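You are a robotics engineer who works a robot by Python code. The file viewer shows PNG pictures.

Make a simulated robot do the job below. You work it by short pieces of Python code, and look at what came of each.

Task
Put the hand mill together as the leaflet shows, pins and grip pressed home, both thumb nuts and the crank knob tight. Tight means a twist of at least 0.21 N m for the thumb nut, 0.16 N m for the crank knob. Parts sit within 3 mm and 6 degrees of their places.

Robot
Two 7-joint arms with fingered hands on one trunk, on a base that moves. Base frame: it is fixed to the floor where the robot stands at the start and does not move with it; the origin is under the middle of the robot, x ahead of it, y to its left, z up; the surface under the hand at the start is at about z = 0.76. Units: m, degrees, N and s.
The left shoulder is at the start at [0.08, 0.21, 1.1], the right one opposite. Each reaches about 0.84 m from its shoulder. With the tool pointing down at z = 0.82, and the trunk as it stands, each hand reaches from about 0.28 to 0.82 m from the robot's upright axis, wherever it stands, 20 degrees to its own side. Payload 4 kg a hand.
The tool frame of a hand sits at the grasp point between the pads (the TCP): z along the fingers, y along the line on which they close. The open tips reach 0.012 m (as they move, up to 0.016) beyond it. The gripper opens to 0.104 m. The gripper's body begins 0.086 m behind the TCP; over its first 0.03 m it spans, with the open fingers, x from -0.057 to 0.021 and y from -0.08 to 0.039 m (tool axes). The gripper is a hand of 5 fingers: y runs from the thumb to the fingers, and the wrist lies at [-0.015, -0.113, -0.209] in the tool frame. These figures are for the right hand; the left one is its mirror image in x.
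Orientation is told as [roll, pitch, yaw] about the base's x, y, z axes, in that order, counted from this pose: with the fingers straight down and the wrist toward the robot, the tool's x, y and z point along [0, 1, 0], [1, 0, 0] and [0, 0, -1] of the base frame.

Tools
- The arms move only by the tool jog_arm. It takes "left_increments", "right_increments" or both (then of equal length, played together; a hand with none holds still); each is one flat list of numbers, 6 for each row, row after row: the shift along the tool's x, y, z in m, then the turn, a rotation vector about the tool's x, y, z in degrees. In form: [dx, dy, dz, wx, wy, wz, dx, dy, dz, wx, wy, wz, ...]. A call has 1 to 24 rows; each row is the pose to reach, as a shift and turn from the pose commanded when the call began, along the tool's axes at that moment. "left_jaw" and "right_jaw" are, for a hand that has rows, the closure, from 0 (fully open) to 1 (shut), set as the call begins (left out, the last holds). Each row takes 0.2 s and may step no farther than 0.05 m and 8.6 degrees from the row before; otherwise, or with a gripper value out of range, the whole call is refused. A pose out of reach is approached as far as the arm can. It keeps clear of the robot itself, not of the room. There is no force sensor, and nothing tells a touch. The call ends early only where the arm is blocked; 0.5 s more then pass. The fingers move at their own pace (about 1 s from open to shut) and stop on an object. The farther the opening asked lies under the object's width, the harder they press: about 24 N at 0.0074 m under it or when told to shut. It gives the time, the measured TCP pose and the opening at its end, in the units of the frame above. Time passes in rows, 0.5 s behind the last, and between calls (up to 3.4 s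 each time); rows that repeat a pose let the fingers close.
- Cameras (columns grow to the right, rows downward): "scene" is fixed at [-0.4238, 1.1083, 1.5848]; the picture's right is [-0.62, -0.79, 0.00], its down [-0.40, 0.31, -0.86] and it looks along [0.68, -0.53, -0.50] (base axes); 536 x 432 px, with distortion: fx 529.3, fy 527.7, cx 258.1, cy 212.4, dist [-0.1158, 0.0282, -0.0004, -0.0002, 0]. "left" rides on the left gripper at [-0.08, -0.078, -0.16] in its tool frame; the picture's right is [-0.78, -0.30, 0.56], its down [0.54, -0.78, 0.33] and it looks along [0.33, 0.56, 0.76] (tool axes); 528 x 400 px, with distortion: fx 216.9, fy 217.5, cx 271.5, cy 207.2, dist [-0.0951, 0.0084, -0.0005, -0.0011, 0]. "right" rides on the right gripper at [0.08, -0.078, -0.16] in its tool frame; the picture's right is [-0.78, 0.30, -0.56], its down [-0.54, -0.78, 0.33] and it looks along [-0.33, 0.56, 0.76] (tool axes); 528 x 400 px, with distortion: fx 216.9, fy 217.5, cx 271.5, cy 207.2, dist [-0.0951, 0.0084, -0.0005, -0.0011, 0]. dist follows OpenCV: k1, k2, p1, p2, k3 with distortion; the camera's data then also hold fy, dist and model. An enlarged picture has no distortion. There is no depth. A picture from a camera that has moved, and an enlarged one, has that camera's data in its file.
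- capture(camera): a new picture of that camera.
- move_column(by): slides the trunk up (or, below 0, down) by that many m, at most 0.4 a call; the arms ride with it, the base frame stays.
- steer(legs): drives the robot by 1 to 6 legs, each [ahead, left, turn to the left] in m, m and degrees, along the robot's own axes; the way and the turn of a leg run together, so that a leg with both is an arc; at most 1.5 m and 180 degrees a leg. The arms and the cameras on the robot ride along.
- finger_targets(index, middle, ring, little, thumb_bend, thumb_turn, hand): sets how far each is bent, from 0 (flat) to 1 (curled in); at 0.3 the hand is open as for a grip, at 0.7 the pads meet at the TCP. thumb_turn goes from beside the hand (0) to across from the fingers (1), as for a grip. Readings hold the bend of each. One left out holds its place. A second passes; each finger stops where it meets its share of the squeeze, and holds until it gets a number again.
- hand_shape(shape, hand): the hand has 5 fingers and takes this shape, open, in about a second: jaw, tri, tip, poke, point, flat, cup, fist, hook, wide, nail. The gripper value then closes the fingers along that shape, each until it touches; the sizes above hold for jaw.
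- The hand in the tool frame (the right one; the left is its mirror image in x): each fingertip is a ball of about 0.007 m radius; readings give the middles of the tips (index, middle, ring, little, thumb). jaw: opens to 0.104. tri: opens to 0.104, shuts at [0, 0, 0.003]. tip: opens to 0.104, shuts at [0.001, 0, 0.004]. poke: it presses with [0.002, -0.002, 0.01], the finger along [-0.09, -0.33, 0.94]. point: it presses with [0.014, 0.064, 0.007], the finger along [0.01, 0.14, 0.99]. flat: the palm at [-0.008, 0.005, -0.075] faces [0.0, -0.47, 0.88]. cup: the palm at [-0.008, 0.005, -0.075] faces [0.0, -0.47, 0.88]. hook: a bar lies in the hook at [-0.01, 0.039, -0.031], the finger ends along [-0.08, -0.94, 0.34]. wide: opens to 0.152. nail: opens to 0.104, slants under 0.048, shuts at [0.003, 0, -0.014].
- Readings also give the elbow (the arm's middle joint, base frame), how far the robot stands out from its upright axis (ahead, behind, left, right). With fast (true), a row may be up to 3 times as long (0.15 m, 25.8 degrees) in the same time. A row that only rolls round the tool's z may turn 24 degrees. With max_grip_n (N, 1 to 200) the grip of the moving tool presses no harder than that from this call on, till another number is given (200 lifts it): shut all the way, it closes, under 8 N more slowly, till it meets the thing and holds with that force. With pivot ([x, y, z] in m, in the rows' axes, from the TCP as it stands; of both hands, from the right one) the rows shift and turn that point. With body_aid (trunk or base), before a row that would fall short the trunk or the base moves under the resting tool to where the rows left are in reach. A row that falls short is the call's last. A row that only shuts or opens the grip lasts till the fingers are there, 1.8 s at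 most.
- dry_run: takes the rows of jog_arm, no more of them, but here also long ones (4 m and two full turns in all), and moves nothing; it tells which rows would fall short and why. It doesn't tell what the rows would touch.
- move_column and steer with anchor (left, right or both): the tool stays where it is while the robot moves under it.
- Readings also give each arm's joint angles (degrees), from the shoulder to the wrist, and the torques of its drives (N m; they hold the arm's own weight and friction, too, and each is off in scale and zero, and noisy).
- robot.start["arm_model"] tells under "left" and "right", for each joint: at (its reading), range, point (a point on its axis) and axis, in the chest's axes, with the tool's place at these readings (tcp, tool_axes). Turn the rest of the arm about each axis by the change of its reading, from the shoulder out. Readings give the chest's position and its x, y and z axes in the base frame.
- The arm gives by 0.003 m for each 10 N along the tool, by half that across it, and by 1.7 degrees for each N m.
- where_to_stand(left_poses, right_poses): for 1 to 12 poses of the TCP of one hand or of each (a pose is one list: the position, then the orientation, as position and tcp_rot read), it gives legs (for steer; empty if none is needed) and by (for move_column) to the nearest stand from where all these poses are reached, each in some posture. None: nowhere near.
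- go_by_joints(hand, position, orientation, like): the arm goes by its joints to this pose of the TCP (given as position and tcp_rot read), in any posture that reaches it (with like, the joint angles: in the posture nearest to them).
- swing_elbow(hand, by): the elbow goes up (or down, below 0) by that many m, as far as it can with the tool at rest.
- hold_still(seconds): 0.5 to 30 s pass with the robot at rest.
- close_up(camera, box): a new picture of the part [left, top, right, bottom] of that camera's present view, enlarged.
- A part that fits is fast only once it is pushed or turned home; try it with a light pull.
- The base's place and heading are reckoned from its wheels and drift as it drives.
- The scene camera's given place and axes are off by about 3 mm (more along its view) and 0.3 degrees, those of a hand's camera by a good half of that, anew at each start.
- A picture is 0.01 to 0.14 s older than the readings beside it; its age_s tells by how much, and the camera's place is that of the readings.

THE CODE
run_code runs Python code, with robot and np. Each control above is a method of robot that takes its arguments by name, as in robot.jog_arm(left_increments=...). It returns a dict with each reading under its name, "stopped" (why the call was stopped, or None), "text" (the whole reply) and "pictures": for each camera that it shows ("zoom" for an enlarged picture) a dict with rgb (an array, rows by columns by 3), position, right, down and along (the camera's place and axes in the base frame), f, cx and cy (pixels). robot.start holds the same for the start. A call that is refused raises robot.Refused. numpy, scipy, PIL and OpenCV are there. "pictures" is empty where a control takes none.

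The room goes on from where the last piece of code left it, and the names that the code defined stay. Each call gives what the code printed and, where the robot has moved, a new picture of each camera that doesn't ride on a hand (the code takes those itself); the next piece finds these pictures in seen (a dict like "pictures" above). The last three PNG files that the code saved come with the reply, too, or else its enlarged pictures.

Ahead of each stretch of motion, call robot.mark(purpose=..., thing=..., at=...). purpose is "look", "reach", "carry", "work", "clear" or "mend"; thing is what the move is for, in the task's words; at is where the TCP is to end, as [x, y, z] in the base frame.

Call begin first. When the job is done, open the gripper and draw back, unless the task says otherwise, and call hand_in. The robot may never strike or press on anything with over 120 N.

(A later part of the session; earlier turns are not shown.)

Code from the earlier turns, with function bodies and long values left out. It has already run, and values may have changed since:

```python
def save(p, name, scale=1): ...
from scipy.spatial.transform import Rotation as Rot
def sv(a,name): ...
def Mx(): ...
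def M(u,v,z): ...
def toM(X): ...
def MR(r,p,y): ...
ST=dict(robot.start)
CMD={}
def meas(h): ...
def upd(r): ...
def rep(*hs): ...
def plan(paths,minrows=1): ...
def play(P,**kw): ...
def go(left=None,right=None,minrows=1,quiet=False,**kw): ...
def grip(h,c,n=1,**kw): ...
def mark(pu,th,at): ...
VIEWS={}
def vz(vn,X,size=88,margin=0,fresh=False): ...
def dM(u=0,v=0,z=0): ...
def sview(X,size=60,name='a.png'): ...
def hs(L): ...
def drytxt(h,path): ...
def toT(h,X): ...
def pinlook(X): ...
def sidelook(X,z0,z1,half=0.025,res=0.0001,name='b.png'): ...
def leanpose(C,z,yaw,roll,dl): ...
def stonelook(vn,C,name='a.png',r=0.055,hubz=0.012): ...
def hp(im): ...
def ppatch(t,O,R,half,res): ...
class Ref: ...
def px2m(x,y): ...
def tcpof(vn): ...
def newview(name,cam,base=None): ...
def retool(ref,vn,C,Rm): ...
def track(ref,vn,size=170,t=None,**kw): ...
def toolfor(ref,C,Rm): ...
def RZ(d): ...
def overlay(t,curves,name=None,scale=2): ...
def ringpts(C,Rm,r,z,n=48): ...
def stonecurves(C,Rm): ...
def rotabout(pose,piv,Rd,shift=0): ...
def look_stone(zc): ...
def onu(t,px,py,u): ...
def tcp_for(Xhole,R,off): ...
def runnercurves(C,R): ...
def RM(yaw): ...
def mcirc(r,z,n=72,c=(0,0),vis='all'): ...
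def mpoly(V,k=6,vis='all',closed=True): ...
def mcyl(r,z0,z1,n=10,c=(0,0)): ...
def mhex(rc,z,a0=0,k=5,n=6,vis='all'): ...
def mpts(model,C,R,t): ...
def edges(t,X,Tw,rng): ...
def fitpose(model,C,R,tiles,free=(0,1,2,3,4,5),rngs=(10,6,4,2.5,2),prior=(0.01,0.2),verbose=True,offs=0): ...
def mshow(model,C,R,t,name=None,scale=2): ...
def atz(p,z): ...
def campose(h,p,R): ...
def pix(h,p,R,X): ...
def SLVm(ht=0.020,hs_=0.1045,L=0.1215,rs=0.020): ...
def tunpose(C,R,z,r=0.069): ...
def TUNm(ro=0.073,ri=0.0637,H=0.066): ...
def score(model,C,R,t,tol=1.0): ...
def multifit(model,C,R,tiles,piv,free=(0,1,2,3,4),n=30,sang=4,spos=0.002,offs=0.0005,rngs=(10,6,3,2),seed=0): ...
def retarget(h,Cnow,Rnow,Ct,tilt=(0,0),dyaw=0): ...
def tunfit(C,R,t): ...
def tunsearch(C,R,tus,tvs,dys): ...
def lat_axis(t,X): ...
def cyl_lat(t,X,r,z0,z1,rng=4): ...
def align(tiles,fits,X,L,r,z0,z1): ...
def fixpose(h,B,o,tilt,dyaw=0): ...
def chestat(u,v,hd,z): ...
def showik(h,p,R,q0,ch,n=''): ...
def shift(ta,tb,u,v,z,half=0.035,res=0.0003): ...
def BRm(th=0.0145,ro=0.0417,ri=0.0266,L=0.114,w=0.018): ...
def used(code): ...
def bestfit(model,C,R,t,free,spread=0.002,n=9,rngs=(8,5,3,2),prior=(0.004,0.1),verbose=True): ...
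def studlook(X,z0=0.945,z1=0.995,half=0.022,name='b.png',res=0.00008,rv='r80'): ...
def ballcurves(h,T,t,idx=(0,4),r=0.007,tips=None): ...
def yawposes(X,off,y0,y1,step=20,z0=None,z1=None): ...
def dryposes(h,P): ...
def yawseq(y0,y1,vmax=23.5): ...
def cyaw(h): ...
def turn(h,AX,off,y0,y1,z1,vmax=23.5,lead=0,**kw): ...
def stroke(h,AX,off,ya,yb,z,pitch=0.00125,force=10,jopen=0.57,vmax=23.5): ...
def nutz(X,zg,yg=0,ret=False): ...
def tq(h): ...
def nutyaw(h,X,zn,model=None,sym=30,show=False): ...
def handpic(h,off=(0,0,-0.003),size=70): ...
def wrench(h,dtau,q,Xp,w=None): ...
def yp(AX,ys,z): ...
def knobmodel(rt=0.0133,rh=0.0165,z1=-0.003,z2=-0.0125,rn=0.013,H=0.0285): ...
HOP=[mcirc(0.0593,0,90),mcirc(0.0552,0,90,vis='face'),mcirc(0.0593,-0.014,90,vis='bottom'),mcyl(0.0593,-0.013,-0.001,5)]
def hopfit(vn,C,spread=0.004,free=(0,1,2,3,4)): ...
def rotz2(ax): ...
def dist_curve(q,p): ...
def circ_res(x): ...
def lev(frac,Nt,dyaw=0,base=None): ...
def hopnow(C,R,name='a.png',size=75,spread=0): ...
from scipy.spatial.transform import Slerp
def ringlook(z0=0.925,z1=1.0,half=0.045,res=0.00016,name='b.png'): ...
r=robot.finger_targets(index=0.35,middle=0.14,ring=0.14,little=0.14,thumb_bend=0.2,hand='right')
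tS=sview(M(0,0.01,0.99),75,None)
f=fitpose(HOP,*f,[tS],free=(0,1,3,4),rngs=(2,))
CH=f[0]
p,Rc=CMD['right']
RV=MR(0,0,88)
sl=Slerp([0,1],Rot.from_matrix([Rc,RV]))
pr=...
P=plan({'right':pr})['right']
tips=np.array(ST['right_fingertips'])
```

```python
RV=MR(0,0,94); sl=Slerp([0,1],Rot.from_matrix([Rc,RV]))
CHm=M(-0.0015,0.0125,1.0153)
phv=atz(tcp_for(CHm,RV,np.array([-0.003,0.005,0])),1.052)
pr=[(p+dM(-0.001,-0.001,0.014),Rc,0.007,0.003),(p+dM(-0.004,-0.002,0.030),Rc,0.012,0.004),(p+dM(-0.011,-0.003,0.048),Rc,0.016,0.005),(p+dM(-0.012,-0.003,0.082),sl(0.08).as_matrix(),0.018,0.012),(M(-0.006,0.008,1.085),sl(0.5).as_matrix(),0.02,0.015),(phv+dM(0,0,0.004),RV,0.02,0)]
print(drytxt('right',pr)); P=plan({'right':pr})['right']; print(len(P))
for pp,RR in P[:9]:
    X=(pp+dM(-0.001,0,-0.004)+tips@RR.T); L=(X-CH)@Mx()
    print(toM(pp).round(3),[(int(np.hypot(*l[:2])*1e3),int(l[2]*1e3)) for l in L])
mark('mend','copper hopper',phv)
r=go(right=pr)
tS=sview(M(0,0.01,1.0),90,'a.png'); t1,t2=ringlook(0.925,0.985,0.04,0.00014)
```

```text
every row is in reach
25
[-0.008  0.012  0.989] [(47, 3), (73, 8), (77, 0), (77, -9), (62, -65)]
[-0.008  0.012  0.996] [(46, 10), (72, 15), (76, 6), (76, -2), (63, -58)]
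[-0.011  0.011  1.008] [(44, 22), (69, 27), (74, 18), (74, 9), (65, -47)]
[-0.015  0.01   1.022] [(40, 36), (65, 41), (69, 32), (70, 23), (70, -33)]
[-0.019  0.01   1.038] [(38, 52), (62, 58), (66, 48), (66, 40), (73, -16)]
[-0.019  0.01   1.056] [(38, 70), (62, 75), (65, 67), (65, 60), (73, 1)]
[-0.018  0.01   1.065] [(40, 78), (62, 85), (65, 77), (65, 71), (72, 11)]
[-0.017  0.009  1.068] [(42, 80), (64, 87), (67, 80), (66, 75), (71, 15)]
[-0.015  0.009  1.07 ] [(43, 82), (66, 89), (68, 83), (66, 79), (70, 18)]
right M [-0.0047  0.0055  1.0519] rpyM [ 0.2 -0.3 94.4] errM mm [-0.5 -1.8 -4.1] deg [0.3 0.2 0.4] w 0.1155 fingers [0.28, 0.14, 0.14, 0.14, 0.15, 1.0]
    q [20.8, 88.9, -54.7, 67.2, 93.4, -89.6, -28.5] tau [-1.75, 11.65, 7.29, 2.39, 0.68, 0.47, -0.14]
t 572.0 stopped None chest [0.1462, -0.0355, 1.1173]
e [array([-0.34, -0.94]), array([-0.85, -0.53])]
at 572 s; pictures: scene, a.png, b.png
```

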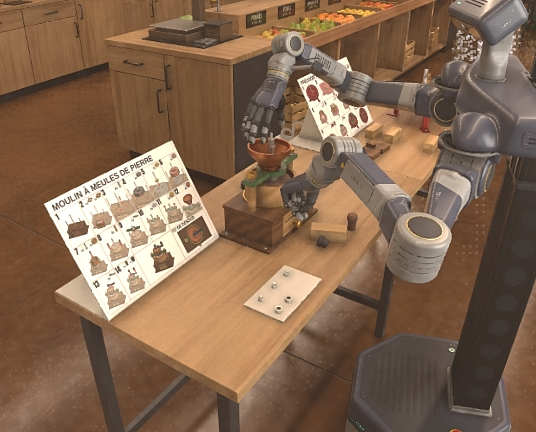

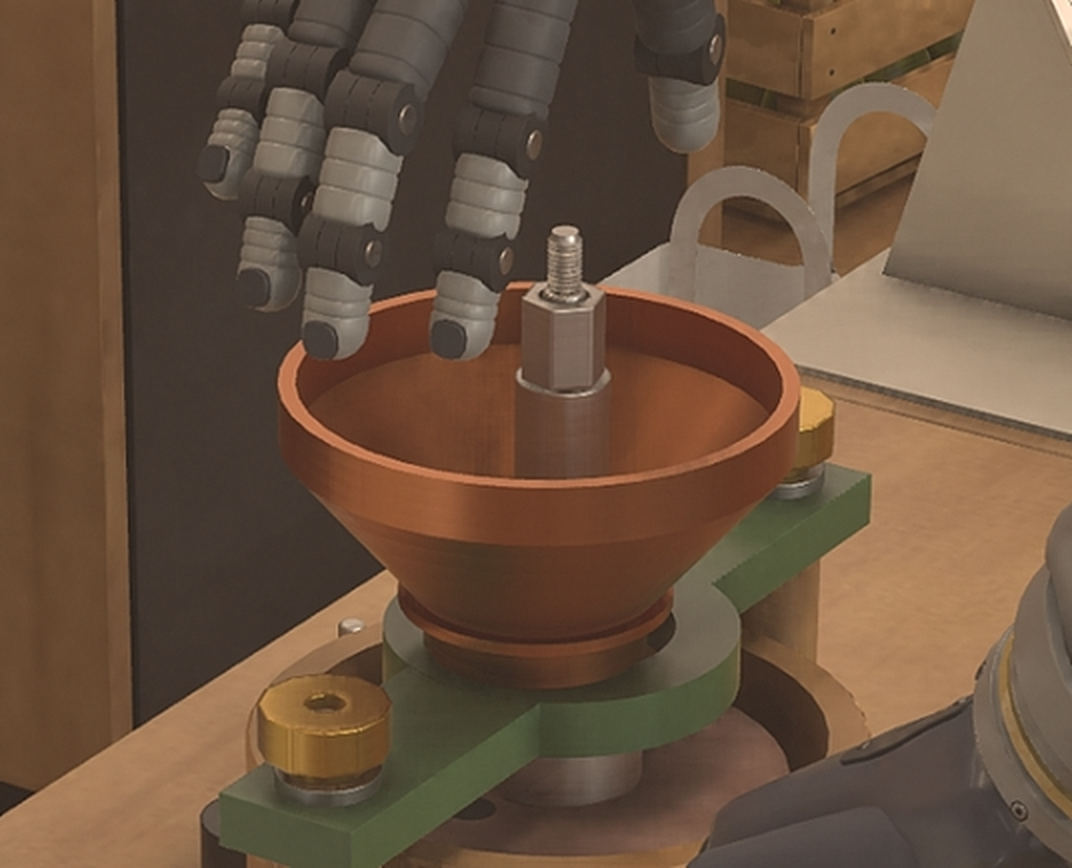

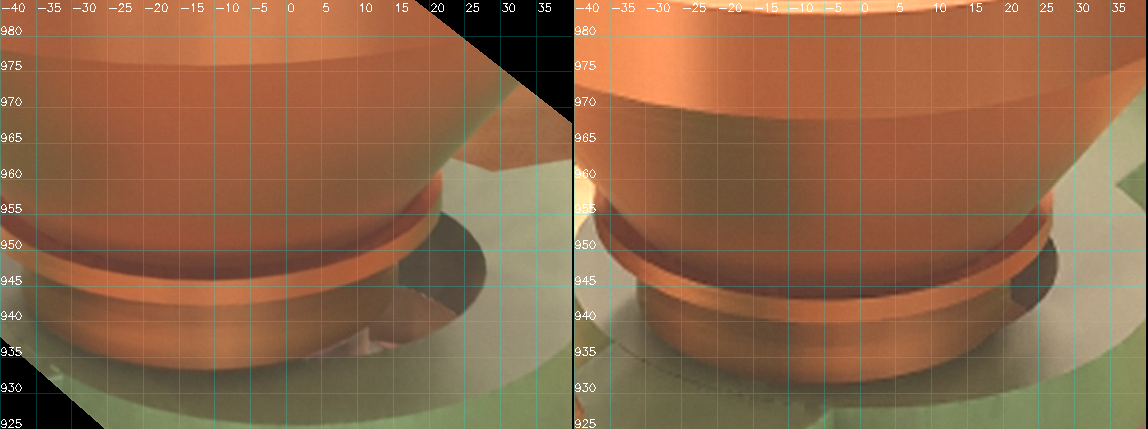

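```python
CMD['right']=(CMD['right'][0]+dM(0,-0.001,-0.005),CMD['right'][1])
mark('mend','copper hopper',atz(phv,1.002))
r=go(right=[(atz(phv,1.036),RV,0.006,0)],right_jaw=0.08); print(ST['right_fingertips'])
newview('r107','right'); f,im=hopfit('r107',CHm,0.003,free=(0,1)); sv(im,'a.png')
```

```text
right M [-0.005   0.0072  1.0364] rpyM [ 0.2 -0.3 94.3] errM mm [-0.8 -0.1  0.4] deg [0.3 0.2 0.3] w 0.1398 wide [0.19, 0.2, 0.17, 0.06, 0.0, 1.0]
    q [21.8, 87.1, -56.1, 68.8, 93.0, -87.8, -28.8] tau [-1.61, 11.24, 7.67, 2.94, 0.75, 0.52, -0.1]
t 572.9 stopped None chest [0.1457, -0.0357, 1.1178]
[[0.0059, 0.0756, -0.0087], [-0.0107, 0.0767, -0.0088], [-0.0265, 0.0778, -0.0111], [-0.0436, 0.073, -0.0322], [-0.0004, -0.0779, -0.0089]]
fit C [-0.0012  0.0119  1.0153] tilt(u,v)deg [0. 0.] yaw 0.0 inl [0.69]
   tool [-0.0042  0.004   0.0211]
at 573 s; pictures: scene, a.png
```

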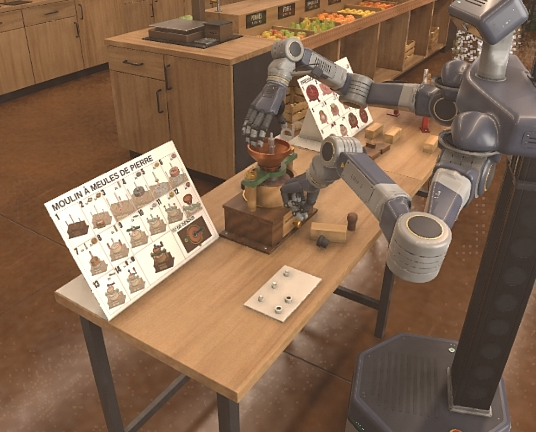

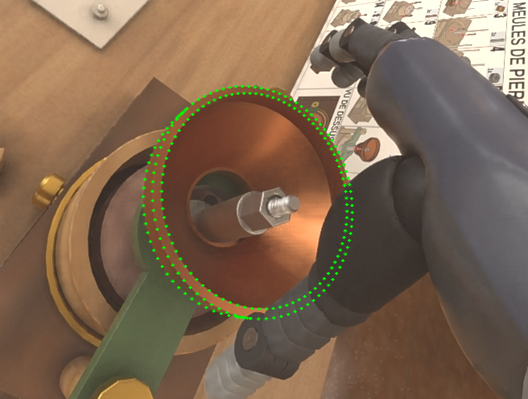

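```python
p,Rc=CMD['right']; d=-Rc[:,1]*[1,1,0]
pa=atz(p,1.0012)+Rc@np.array([-0.001,0,0])
mark('work','copper hopper',pa+d*0.010)
r=go(right=[(pa,Rc,0.012,0.002),(pa+d*0.010,Rc,0.002,0)]); print(ST['right_fingertips'])
tS=sview(M(0,0.01,1.0),75,'a.png'); t1,t2=ringlook(0.925,0.985,0.04,0.00014)
f=fitpose(HOP,M(-0.002,0.008,1.0153),RM(0),[tS],free=(0,1,3,4))
```

```text
right M [-0.0018 -0.0027  1.0024] rpyM [ 0.1 -0.3 94.4] errM mm [ 0.7 -0.1  1.2] deg [0.3 0.1 0.4] w 0.1397 wide [0.19, 0.2, 0.17, 0.06, 0.0, 1.0]
    q [24.3, 82.8, -58.3, 71.7, 91.6, -85.4, -30.4] tau [-1.45, 11.17, 7.52, 2.65, 0.86, 0.61, -0.13]
t 575.1 stopped None chest [0.1457, -0.0358, 1.1175]
[[0.0059, 0.0756, -0.0087], [-0.0107, 0.0767, -0.0088], [-0.0265, 0.0778, -0.0111], [-0.0436, 0.073, -0.0322], [-0.0004, -0.0779, -0.0089]]
e [array([-0.34, -0.94]), array([-0.85, -0.53])]
fit C [-0.0033  0.0083  1.0153] tilt(u,v)deg [1.74 1.61] yaw -0.0 inl [0.29]
at 575 s; pictures: scene, a.png, b.png
```

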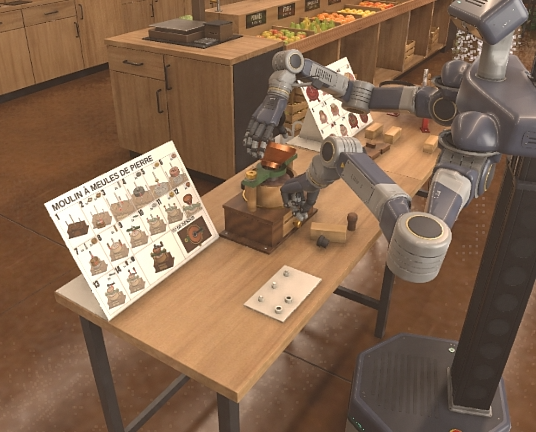

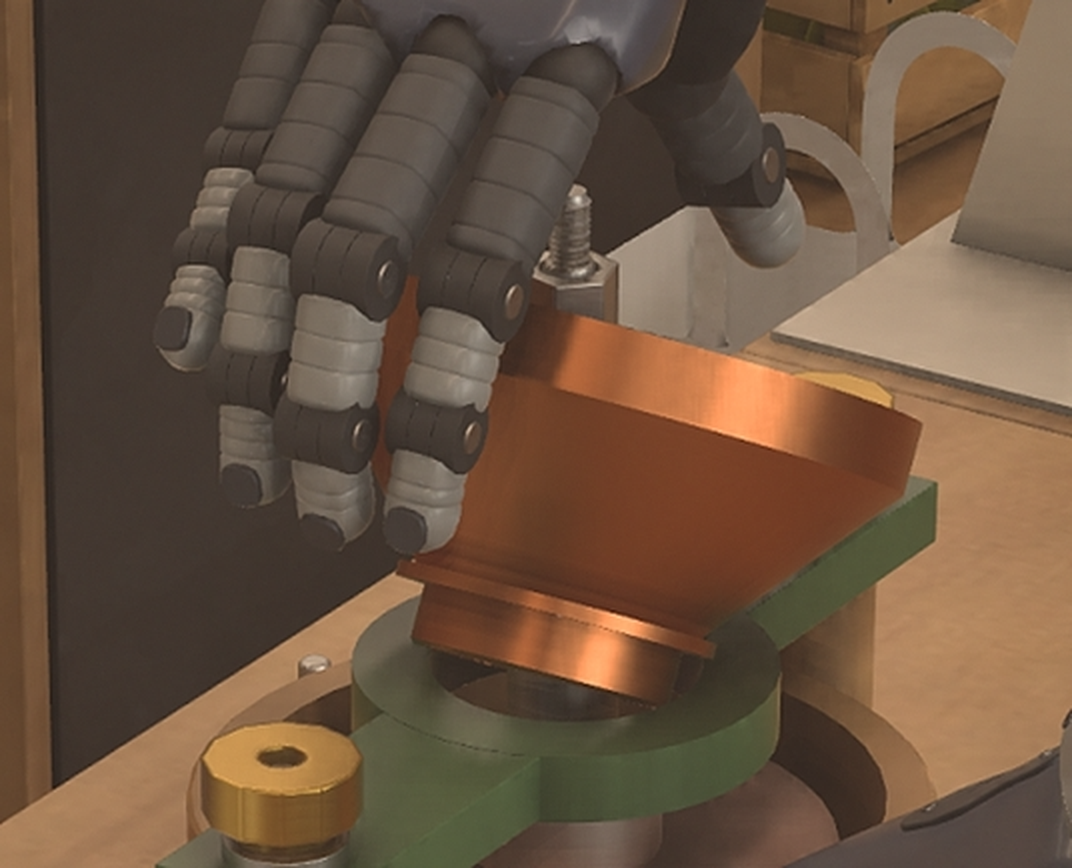

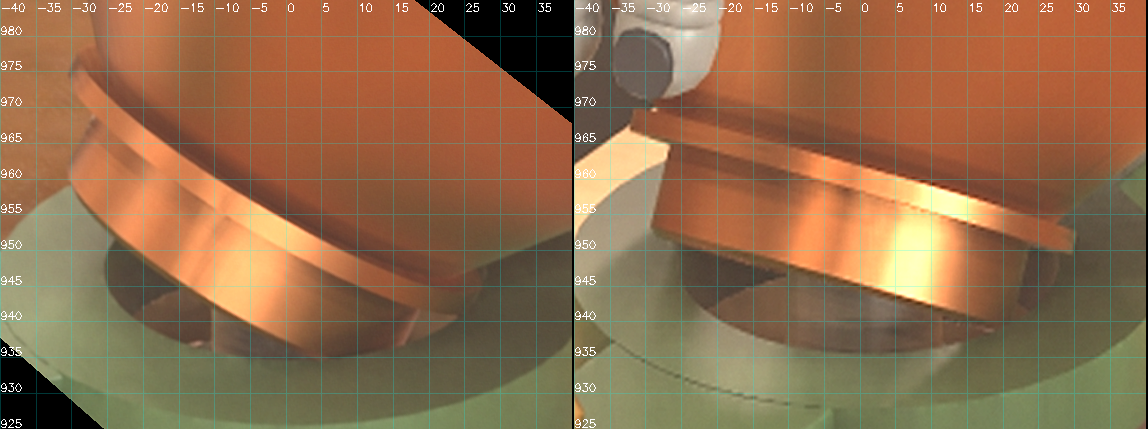

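```python
HOPO=[mcirc(0.0593,0,90,vis='top'),mcirc(0.0552,0,90,vis='face'),mcirc(0.0593,-0.014,90,vis='bottom'),mcyl(0.0593,-0.013,-0.001,5),mcirc(0.032,-0.0537,48,vis='near'),mcirc(0.032,-0.0567,48,vis='bottom'),mcirc(0.026,-0.0667,48,vis='bottom'),mcyl(0.026,-0.066,-0.060,4)]
newview('r108','right'); T=tcpof('r108'); tH=vz('r108',M(0,-0.02,1.0),300,fresh=True); tL=vz('lh',M(0,-0.01,0.98),140,fresh=True)
res=[]
for tilt in (26,31,36):
    for dv in (0.003,0.007,0.011):
        R=Mx()@Rot.from_rotvec(np.radians([tilt,0,0])).as_matrix(); C=M(-0.001,dv,0.950)+R@np.array([0,0,0.0667])
        f=fitpose(HOPO,C,R,[tS,tH,tL],free=(0,1,2,3,4),rngs=(12,8,5,3),prior=(0.01,0.2),verbose=False,offs=0.0015); res.append((sum(score(HOPO,*f,t,2.0) for t in (tS,tH,tL)),f))
res.sort(key=lambda x:-x[0]); f=fitpose(HOPO,*res[0][1],[tS,tH,tL],free=(0,1,2,3,4),rngs=(4,2),offs=0.0015); CH,RHp=f
print('neck',toM(CH+RHp@[0,0,-0.0667]),'tool',T[1].T@(CH-T[0]))
sv(hs([mshow(HOPO,*f,t,None,1) for t in (tS,tH)]),'a.png'); mshow(HOPO,*f,tL,'b.png',2); save(tH,'c.png',2)
```

```text
fit C [-0.0005 -0.0256  1.0092] tilt(u,v)deg [ -1.56 -27.31] yaw -0.0 inl [0.39, 0.4, 0.18] offs [[-0.2, 0.1, -0.2], [0.2, 0.0, -0.4], [-0.1, -0.1, 0.8]]
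neck [0.0014 0.005  0.9499] tool [-0.0011 -0.0242 -0.0079]
at 575 s; pictures: a.png, b.png, c.png
```

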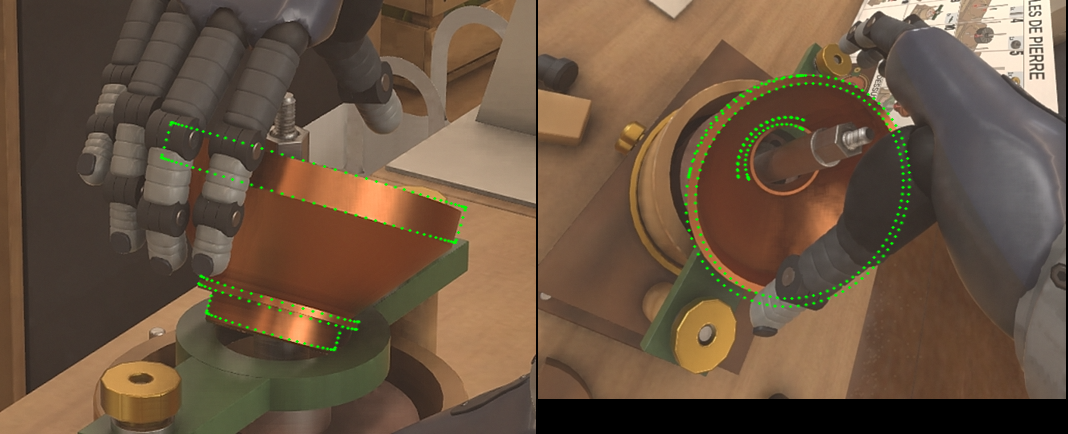

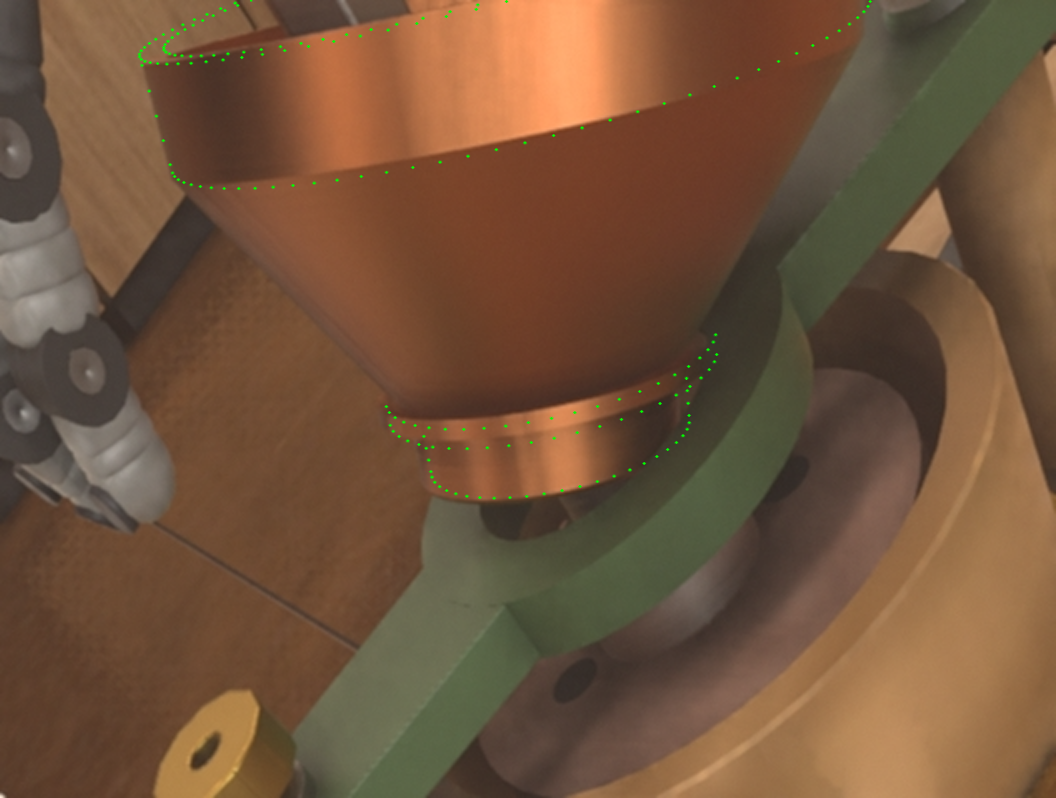

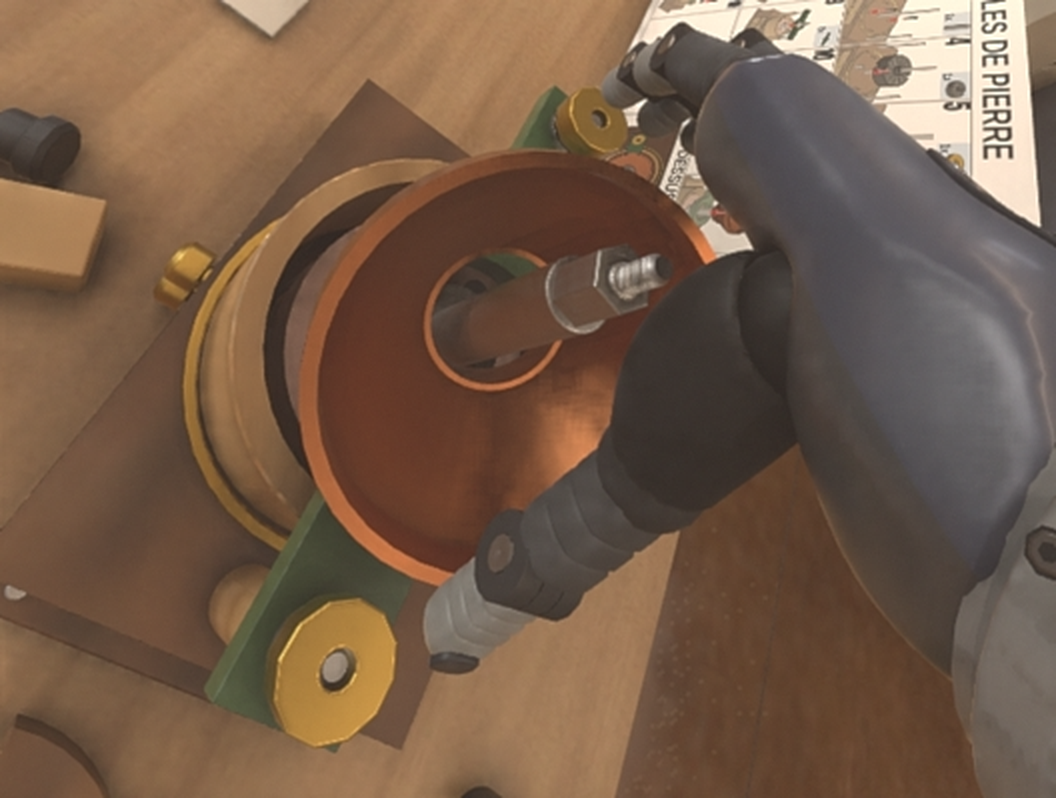

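```python
axh=RHp[:,2]; v=np.cross([0,0,1.],axh); Qh=Rot.from_rotvec(v/np.linalg.norm(v)*np.arccos(axh[2])).as_matrix()
RG=Qh@MR(0,0,35); offG=np.array([-0.0045,0.001,-0.012])
pG=tcp_for(CH,RG,offG); pA=pG+axh*0.030
p,Rc=CMD['right']; sl=Slerp([0,1],Rot.from_matrix([Rc,RG]))
pr=[(p+dM(0,0.0,0.045),Rc,0.02,0.012),(M(-0.004,-0.022,1.05),sl(0.5).as_matrix(),0.02,0.012),(pA,RG,0.02,0)]
print(drytxt('right',pr+[(pG,RG,0.01,0)])); P=plan({'right':pr+[(pG,RG,0.01,0)]})['right']; print(len(P))
tips=np.array(ST['right_fingertips'])
body=np.array([[0.006,0.055,-0.04],[0.006,0.03,-0.07],[-0.008,0.005,-0.075],[0,-0.055,-0.045]])
q=np.array(ST['right_joint angles'])
for pp,RR in P:
    X=(pp+tips@RR.T); L=(X-CH)@RHp; B=pp+body@RR.T
    print(toM(pp).round(3),[(int(np.hypot(*l[:2])*1e3),int(l[2]*1e3)) for l in L],'rod',[int(np.linalg.norm(b-M(0,0,min(1.0464,b[2])))*1e3) for b in B],'nut',int(min(np.linalg.norm(x-M(0,-0.098,0.962)) for x in X)*1e3))
```

```text
every row is in reach
24
[-0.002 -0.003  1.017] [(95, -29), (96, -31), (101, -30), (112, -10), (41, 39)] rod [54, 49, 46, 59] nut 66
[-0.002 -0.003  1.037] [(104, -12), (105, -13), (110, -13), (120, 6), (32, 57)] rod [61, 66, 65, 67] nut 85
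[-0.003 -0.004  1.046] [(108, -2), (109, -3), (113, -3), (123, 17), (29, 65)] rod [65, 75, 75, 73] nut 93
[-0.003 -0.006  1.047] [(107, 0), (108, 0), (112, 0), (121, 20), (31, 65)] rod [64, 75, 75, 76] nut 91
[-0.003 -0.008  1.047] [(106, 3), (106, 2), (110, 3), (119, 24), (34, 65)] rod [63, 75, 76, 78] nut 90
[-0.003 -0.01   1.048] [(104, 6), (105, 5), (109, 7), (116, 28), (38, 65)] rod [61, 75, 77, 80] nut 89
[-0.003 -0.012  1.048] [(103, 9), (103, 9), (107, 10), (114, 32), (41, 64)] rod [60, 75, 78, 82] nut 88
[-0.003 -0.014  1.048] [(101, 12), (102, 12), (105, 14), (111, 36), (44, 64)] rod [60, 75, 79, 84] nut 88
[-0.004 -0.016  1.049] [(100, 15), (100, 15), (103, 18), (109, 39), (47, 63)] rod [59, 76, 81, 87] nut 88
[-0.004 -0.019  1.049] [(98, 19), (98, 19), (101, 21), (106, 43), (51, 63)] rod [59, 77, 82, 89] nut 88
[-0.004 -0.021  1.05 ] [(96, 22), (96, 22), (99, 25), (103, 47), (54, 62)] rod [59, 78, 84, 91] nut 88
[-0.004 -0.022  1.049] [(94, 24), (94, 25), (97, 27), (101, 49), (57, 60)] rod [58, 78, 85, 92] nut 88
[-0.004 -0.023  1.046] [(92, 24), (92, 25), (94, 27), (98, 50), (60, 56)] rod [57, 76, 84, 92] nut 87
[-0.004 -0.024  1.044] [(90, 25), (89, 25), (92, 28), (95, 50), (63, 53)] rod [55, 75, 83, 92] nut 85
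[-0.004 -0.025  1.041] [(88, 25), (87, 25), (90, 28), (92, 50), (66, 49)] rod [54, 73, 82, 92] nut 85
[-0.004 -0.026  1.039] [(85, 25), (85, 26), (88, 28), (90, 50), (68, 45)] rod [52, 72, 82, 92] nut 84
[-0.004 -0.027  1.036] [(83, 25), (83, 26), (86, 29), (88, 50), (71, 41)] rod [52, 71, 81, 93] nut 84
[-0.004 -0.028  1.034] [(81, 26), (81, 26), (84, 29), (86, 50), (73, 37)] rod [51, 71, 81, 93] nut 85
[-0.004 -0.029  1.031] [(78, 26), (79, 26), (82, 29), (84, 50), (75, 33)] rod [51, 70, 81, 93] nut 85
[-0.004 -0.03   1.028] [(76, 26), (77, 26), (80, 29), (82, 50), (77, 29)] rod [51, 70, 82, 93] nut 86
[-0.004 -0.031  1.026] [(75, 25), (75, 25), (79, 28), (81, 49), (79, 25)] rod [51, 69, 81, 93] nut 87
[-0.004 -0.026  1.017] [(75, 15), (75, 15), (79, 18), (81, 39), (79, 15)] rod [45, 59, 73, 89] nut 83
[-0.004 -0.022  1.008] [(75, 5), (75, 5), (79, 8), (81, 29), (79, 6)] rod [40, 50, 65, 85] nut 81
[-0.004 -0.017  1.   ] [(75, -3), (75, -3), (79, 0), (81, 20), (79, -3)] rod [37, 42, 58, 82] nut 80
at 575 s; pictures: scene
```

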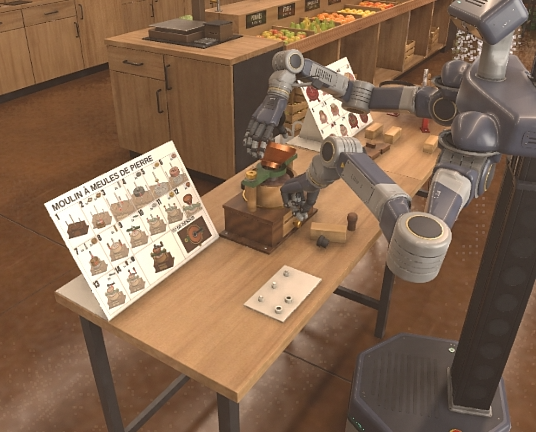

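```python
pA=pG+axh*0.016
pr=[(p+dM(0,-0.002,0.016),sl(0.08).as_matrix(),0.02,0.008),(M(-0.004,-0.016,1.026),sl(0.55).as_matrix(),0.02,0.008),(pA,RG,0.02,0)]
P=plan({'right':pr})['right']; print(len(P),drytxt('right',pr))
rim=ringpts(CH,RHp,0.057,0,180)
segs=[]
for i,xx in enumerate((0.006,-0.011,-0.027)):
    segs+= [np.linspace([xx,0.03,-0.07],[xx,0.056,-0.04],6),np.linspace([xx,0.056,-0.04],tips[i],8)]
segs+=[np.linspace([0,-0.045,-0.07],tips[4],10),np.linspace([-0.043,0.03,-0.07],tips[3],8)]; S=np.vstack(segs)
print([int(np.linalg.norm((pp+S@RR.T)[:,None]-rim[None],axis=2).min()*1e3) for pp,RR in P])
mark('mend','copper hopper',pA)
r=go(right=pr)
newview('r109','right'); T=tcpof('r109'); tH=vz('r109',CH,260,fresh=True)
f=bestfit(HOP,CH,RHp,tH,free=(0,1),spread=0.002); f=fitpose(HOP,*f,[tH],free=(0,1,2,3,4),rngs=(3,2),prior=(0.002,0.05)); print('tool',T[1].T@(f[0]-T[0]),T[1].T@f[1][:,2])
sv(hs([mshow(HOP,*f,tH,None,1),sview(M(0,-0.01,1.0),80,None)['rgb']]),'a.png')
```

```text
19 every row is in reach
[30, 34, 33, 33, 32, 32, 31, 31, 31, 31, 30, 29, 27, 26, 25, 24, 23, 22, 22]
right M [-0.005  -0.025   1.0155] rpyM [ 22.5 -16.5  31.9] errM mm [-1.  -0.3  1.4] deg [0.3 0.3 0.2] w 0.1397 wide [0.19, 0.2, 0.17, 0.06, 0.0, 1.0]
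    q [42.0, 66.9, -59.8, 107.7, 55.4, -69.1, 43.6] tau [-2.09, 8.45, 6.95, 2.89, -0.16, 0.89, -0.2]
t 579.3 stopped None chest [0.1455, -0.0362, 1.1173]
fit C [-0.0006 -0.025   1.0092] tilt(u,v)deg [ -1.56 -27.31] yaw -0.0 inl [0.42]
fit C [-0.0007 -0.0246  1.0086] tilt(u,v)deg [ -0.23 -28.18] yaw -0.0 inl [0.49]
tool [-0.0053  0.0018  0.0054] [-0.0174  0.0092 -0.9998]
at 579 s; pictures: scene, a.png
```

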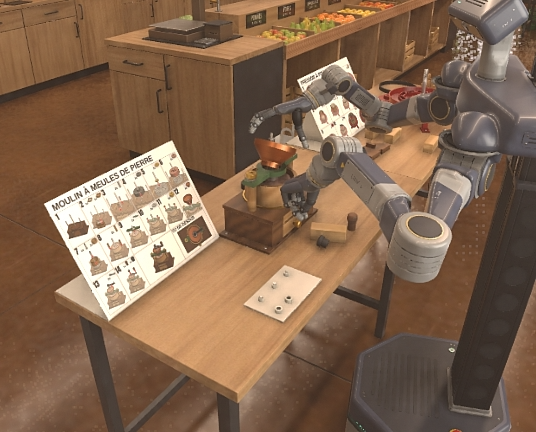

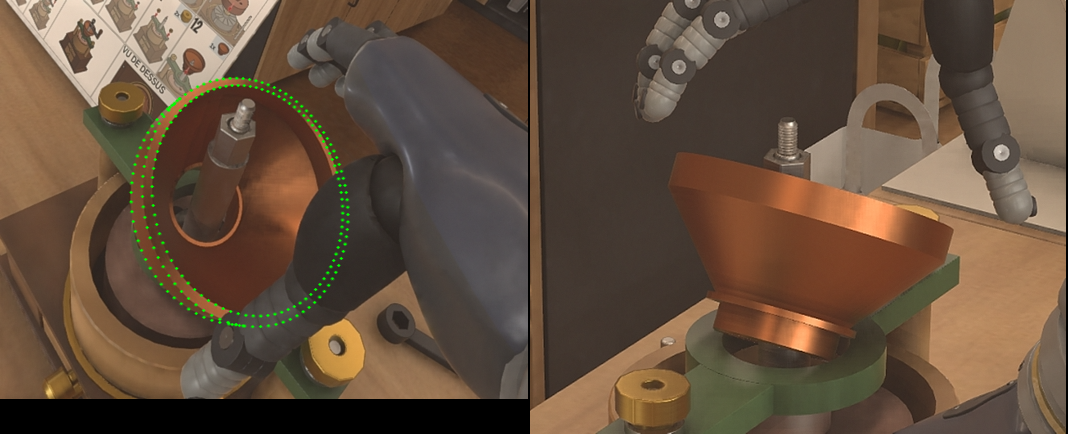

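```python
p,Rc=CMD['right']; pg_=p+Rc@np.array([-0.0003,0,0.0178])
mark('mend','copper hopper',pg_)
r=go(right=[(pg_,Rc,0.008,0)],quiet=True)
r=grip('right',0.34,max_grip_n=200)
def hop3(C,R,name='a.png',verbose=True):
    newview('rh','right'); newview('lh','left'); T=tcpof('rh'); mid=C+R@np.array([0,0,-0.03])
    tH=vz('rh',C,270,fresh=True); tL=vz('lh',mid,140,fresh=True); tS=sview(mid,75,None); res=[]
    for d in ([0,0,0],[0.003,0,0],[-0.003,0,0],[0,0.003,0],[0,-0.003,0]):
        f=fitpose(HOPO,C+dM(*d),R,[tS,tH,tL],free=(0,1,2,3,4),rngs=(12,8,5,3),prior=(0.01,0.2),verbose=False,offs=0.0015); res.append((sum(score(HOPO,*f,t,2.0) for t in (tS,tH,tL)),f))
    res.sort(key=lambda x:-x[0]); f=fitpose(HOPO,*res[0][1],[tS,tH,tL],free=(0,1,2,3,4),rngs=(4,2),offs=0.0015)
    print('neck',toM(f[0]+f[1]@[0,0,-0.0667]),'tool',T[1].T@(f[0]-T[0]),T[1].T@f[1][:,2])
    sv(hs([mshow(HOPO,*f,t,None,1) for t in (tS,tH)]),name); return f
CH,RHp=hop3(CH,RHp); t1,t2=ringlook(0.925,0.985,0.04,0.00014)
```

```text
right M [-0.0036 -0.0166  1.0004] rpyM [ 22.3 -16.9  31.7] errM mm [-0.3  0.1  2.2] deg [ 0.3 -0.2  0.1] w 0.1126 wide [0.27, 0.27, 0.3, 0.32, 0.38, 0.97]
    q [41.6, 65.4, -62.2, 107.3, 52.9, -66.7, 44.0] tau [-2.19, 7.12, 4.76, 3.36, 0.5, -0.16, -0.25]
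t 581.5 stopped None chest [0.145, -0.036, 1.1177]
    tips [[0.0064, 0.0647, 0.0004], [-0.0118, 0.0638, 0.0019], [-0.0275, 0.0607, -0.0014], [-0.0427, 0.0563, -0.0183], [0.0007, -0.0616, -0.0016]]
fit C [-0.0009 -0.0243  1.0091] tilt(u,v)deg [ -0.93 -27.17] yaw -0.0 inl [0.47, 0.38, 0.19] offs [[0.5, 0.0, 0.2], [-0.3, 0.1, -0.1], [-0.2, -0.1, -0.1]]
neck [0.0002 0.0062 0.9498] tool [-0.0041  0.0003 -0.0124] [ 0.003   0.0139 -0.9999]
e [array([-0.34, -0.94]), array([-0.85, -0.53])]
at 582 s; pictures: scene, a.png, b.png
```

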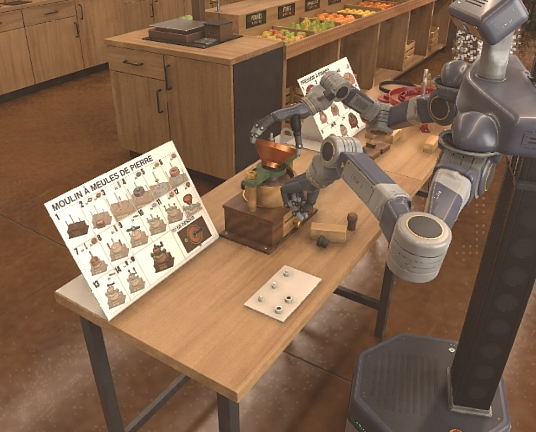

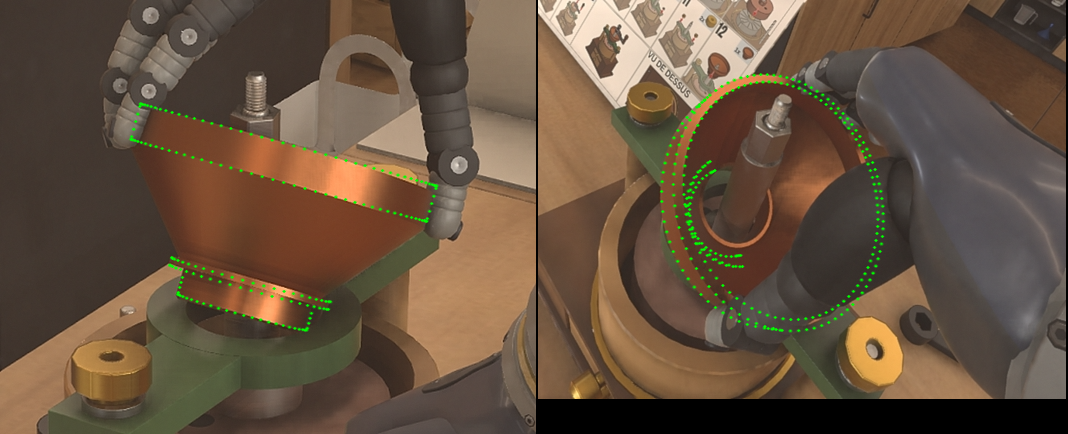

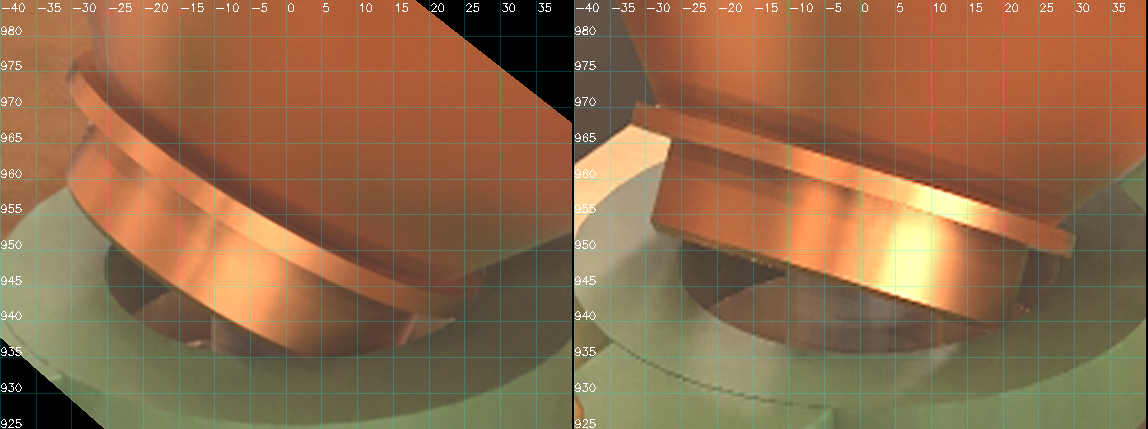

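```python
p,Rt=meas('right'); err=dM(-0.0005,0,0.0007)
nb=CH+RHp@np.array([0,0,-0.0667]); base=(p,Rt,RHp[:,2],nb); Rcorr=Rt.T@CMD['right'][1]
def seq(Ws,ns,err,Rcorr,h='right'):
    P=[]; prev=CMD[h]
    for (pp,RR),n in zip(Ws,ns):
        tgt=(pp-err,RR@Rcorr); sl=Slerp([0,1],Rot.from_matrix([prev[1],tgt[1]]))
        for k in range(1,n+1): P.append((prev[0]+(tgt[0]-prev[0])*k/n,sl(k/n).as_matrix()))
        prev=tgt
    return P
P=seq([lev(0.1,M(0,0.005,0.954),0,base),lev(0.4,M(0,0.0025,0.955),0,base),lev(0.7,M(0,0.001,0.954),0,base),lev(1,M(0,0,0.9525),0,base)],(2,2,2,2),err,Rcorr)
nT_h=Rt.T@(nb-p); aT=Rt.T@RHp
mark('mend','copper hopper',P[-1][0])
r=play({'right':P}); rep('right'); print(ST['right_fingertips'])
p,Rt=meas('right'); Rg=Rt@aT; CH,RHp=hop3(p+Rt@nT_h+Rg@np.array([0,0,0.0667]),Rg); t1,t2=ringlook(0.925,0.985,0.04,0.00014)
```

```text
right M [-0.0028  0.0031  1.0071] rpyM [ 0.  -1.  35.2] errM mm [-0.4  0.2 -0.2] deg [ 0.4 -0.2  0.1] w 0.1076 wide [0.29, 0.3, 0.32, 0.37, 0.38, 0.97]
    q [23.4, 87.1, -65.3, 91.2, 59.1, -88.2, 44.3] tau [-1.89, 10.49, 8.21, 2.46, -0.03, -0.25, -0.21]
t 583.7 stopped None chest [0.1466, -0.0344, 1.1143]
[[0.0065, 0.0588, 0.0025], [-0.0107, 0.0599, 0.0035], [-0.0278, 0.0569, -0.0002], [-0.0428, 0.0528, -0.0162], [0.0, -0.0604, 0.0005]]
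fit C [-0.0011 -0.0019  1.0139] tilt(u,v)deg [-1.7  1.5] yaw 0.2 inl [0.4, 0.31, 0.26] offs [[-1.1, 0.5, 0.7], [-0.3, -1.0, -0.4], [1.5, 0.1, -0.2]]
neck [ 0.0009 -0.0036  0.9472] tool [-0.0054 -0.0007 -0.0066] [ 0.038   0.0058 -0.9993]
e [array([-0.34, -0.94]), array([-0.85, -0.53])]
at 584 s; pictures: scene, a.png, b.png
```

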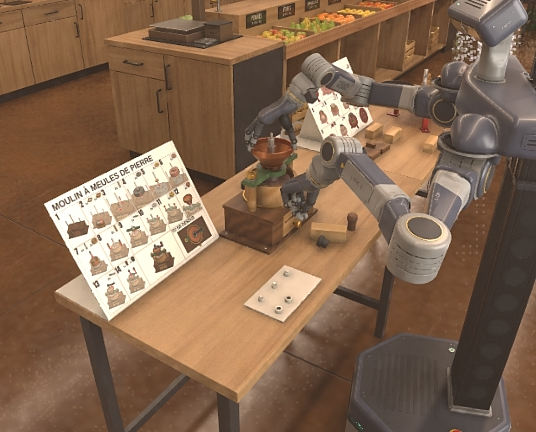

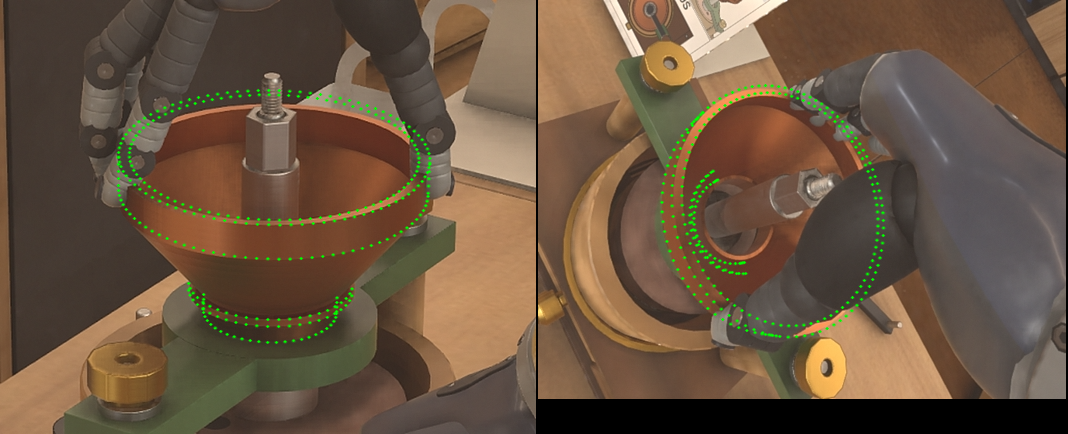

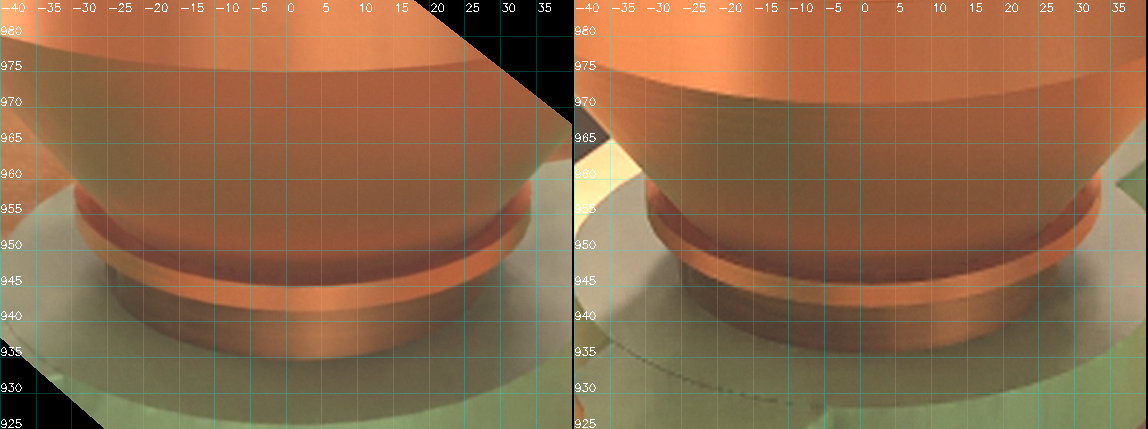

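```python
p,Rc=CMD['right']; pt=p+dM(0.0005,0,-0.007)
mark('carry','copper hopper',pt)
r=go(right=[(pt,Rc,0.002,0)]); print(ST['right_fingertips'])
CH,RHp=hop3(M(0,0,1.006),RM(0)); t1,t2=ringlook(0.925,0.985,0.04,0.00014)
```

```text
right M [-0.0008  0.003   1.0007] rpyM [ 0.1 -0.9 35.2] errM mm [1.1 0.2 0.4] deg [ 0.5 -0.   0.1] w 0.1089 wide [0.29, 0.3, 0.32, 0.37, 0.38, 0.93]
    q [23.5, 86.3, -65.9, 91.2, 58.4, -87.6, 44.2] tau [-0.94, 9.63, 7.93, 2.84, -0.15, -0.05, -0.11]
t 585.0 stopped None chest [0.1467, -0.0341, 1.1143]
[[0.0061, 0.0589, 0.0024], [-0.0111, 0.0598, 0.003], [-0.0268, 0.0571, 0.0004], [-0.0431, 0.0507, -0.0168], [-0.0012, -0.0631, -0.0013]]
fit C [ 0.0008 -0.0017  1.0031] tilt(u,v)deg [ 1.86 -0.69] yaw 0.0 inl [0.71, 0.54, 0.2] offs [[-0.8, -0.0, 0.9], [0.1, -0.0, -0.6], [3.0, -0.7, -0.1]]
neck [-0.0013 -0.0009  0.9365] tool [-0.0065 -0.0018 -0.0034] [-0.0276  0.0337 -0.9991]
e [array([-0.34, -0.94]), array([-0.85, -0.53])]
at 585 s; pictures: scene, a.png, b.png
```

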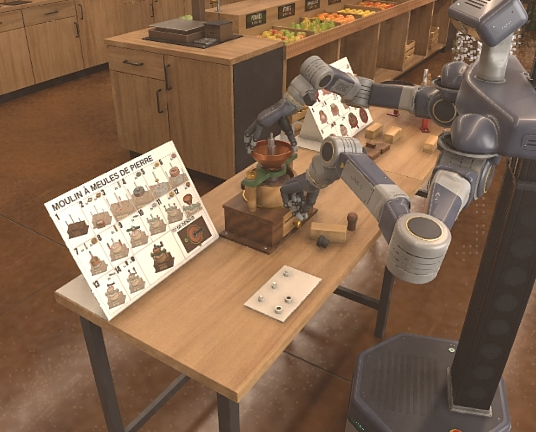

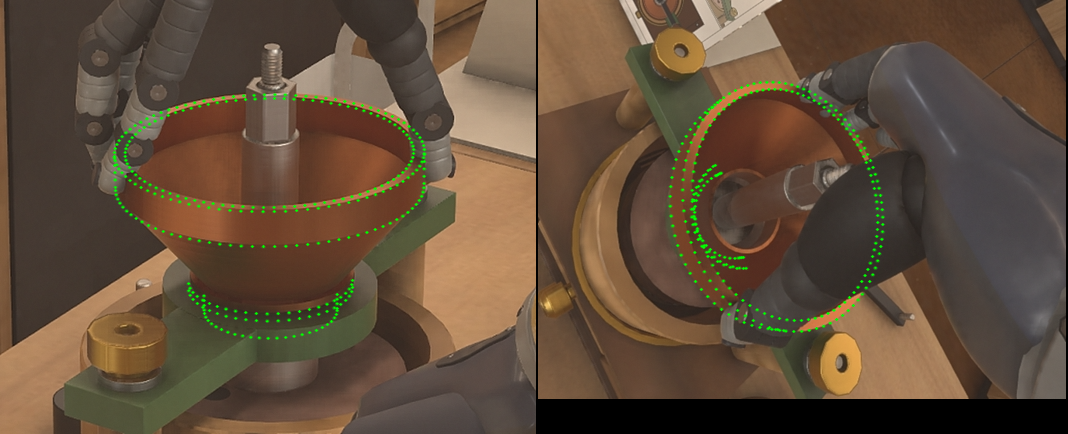

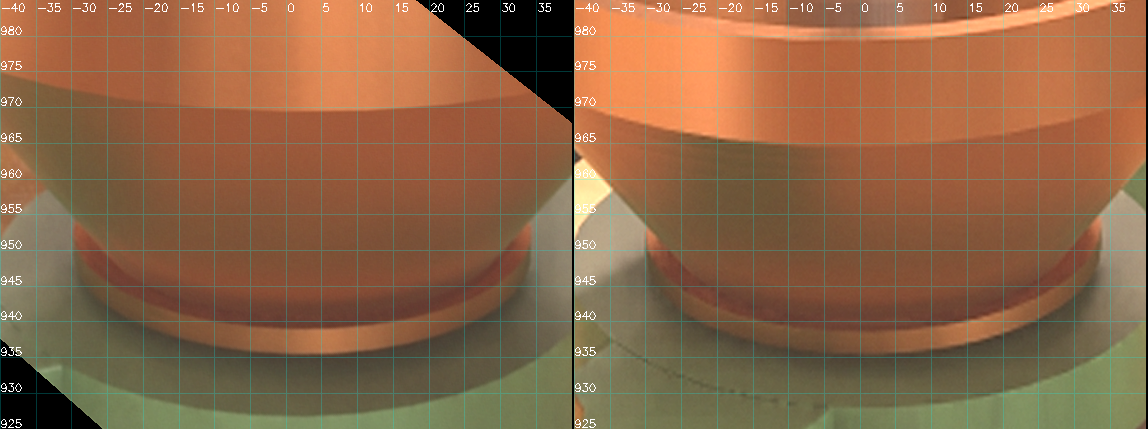

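```python
p,Rc=CMD['right']
mark('clear','copper hopper',p+dM(0,0,0.02))
r=play({'right':[(p,Rc),(p+dM(0,0,0.002),Rc),(p+dM(0,0,0.009),Rc),(p+dM(0,0,0.02),Rc)]},right_jaw=0.1); rep('right')
CH,RHp=hop3(M(0,0,1.0053),RM(0)); t1,t2=ringlook(0.925,0.985,0.04,0.00014)
save(VIEWS['rh']['base'],'c.png',2)
```

```text
right M [-0.0029  0.0033  1.0215] rpyM [ 0.  -0.6 35.2] errM mm [-1.   0.4  1.2] deg [0.2 0.1 0.1] w 0.1397 wide [0.21, 0.21, 0.19, 0.14, 0.0, 1.0]
    q [22.5, 88.6, -63.7, 89.8, 60.3, -89.9, 43.5] tau [-1.8, 10.27, 7.87, 1.87, -0.4, 0.47, -0.15]
t 587.1 stopped None chest [0.1462, -0.0348, 1.1143]
fit C [-0.0001 -0.0008  1.0026] tilt(u,v)deg [-0.03  0.03] yaw -0.0 inl [0.83, 0.55, 0.22] offs [[-1.3, -0.2, 0.2], [0.4, 0.6, 0.2], [0.5, -0.2, -0.4]]
neck [-0.0001 -0.0009  0.9359] tool [-0.0061 -0.0019  0.0193] [ 0.0008  0.0125 -0.9999]
e [array([-0.33, -0.94]), array([-0.85, -0.53])]
at 587 s; pictures: scene, a.png, b.png, c.png
```

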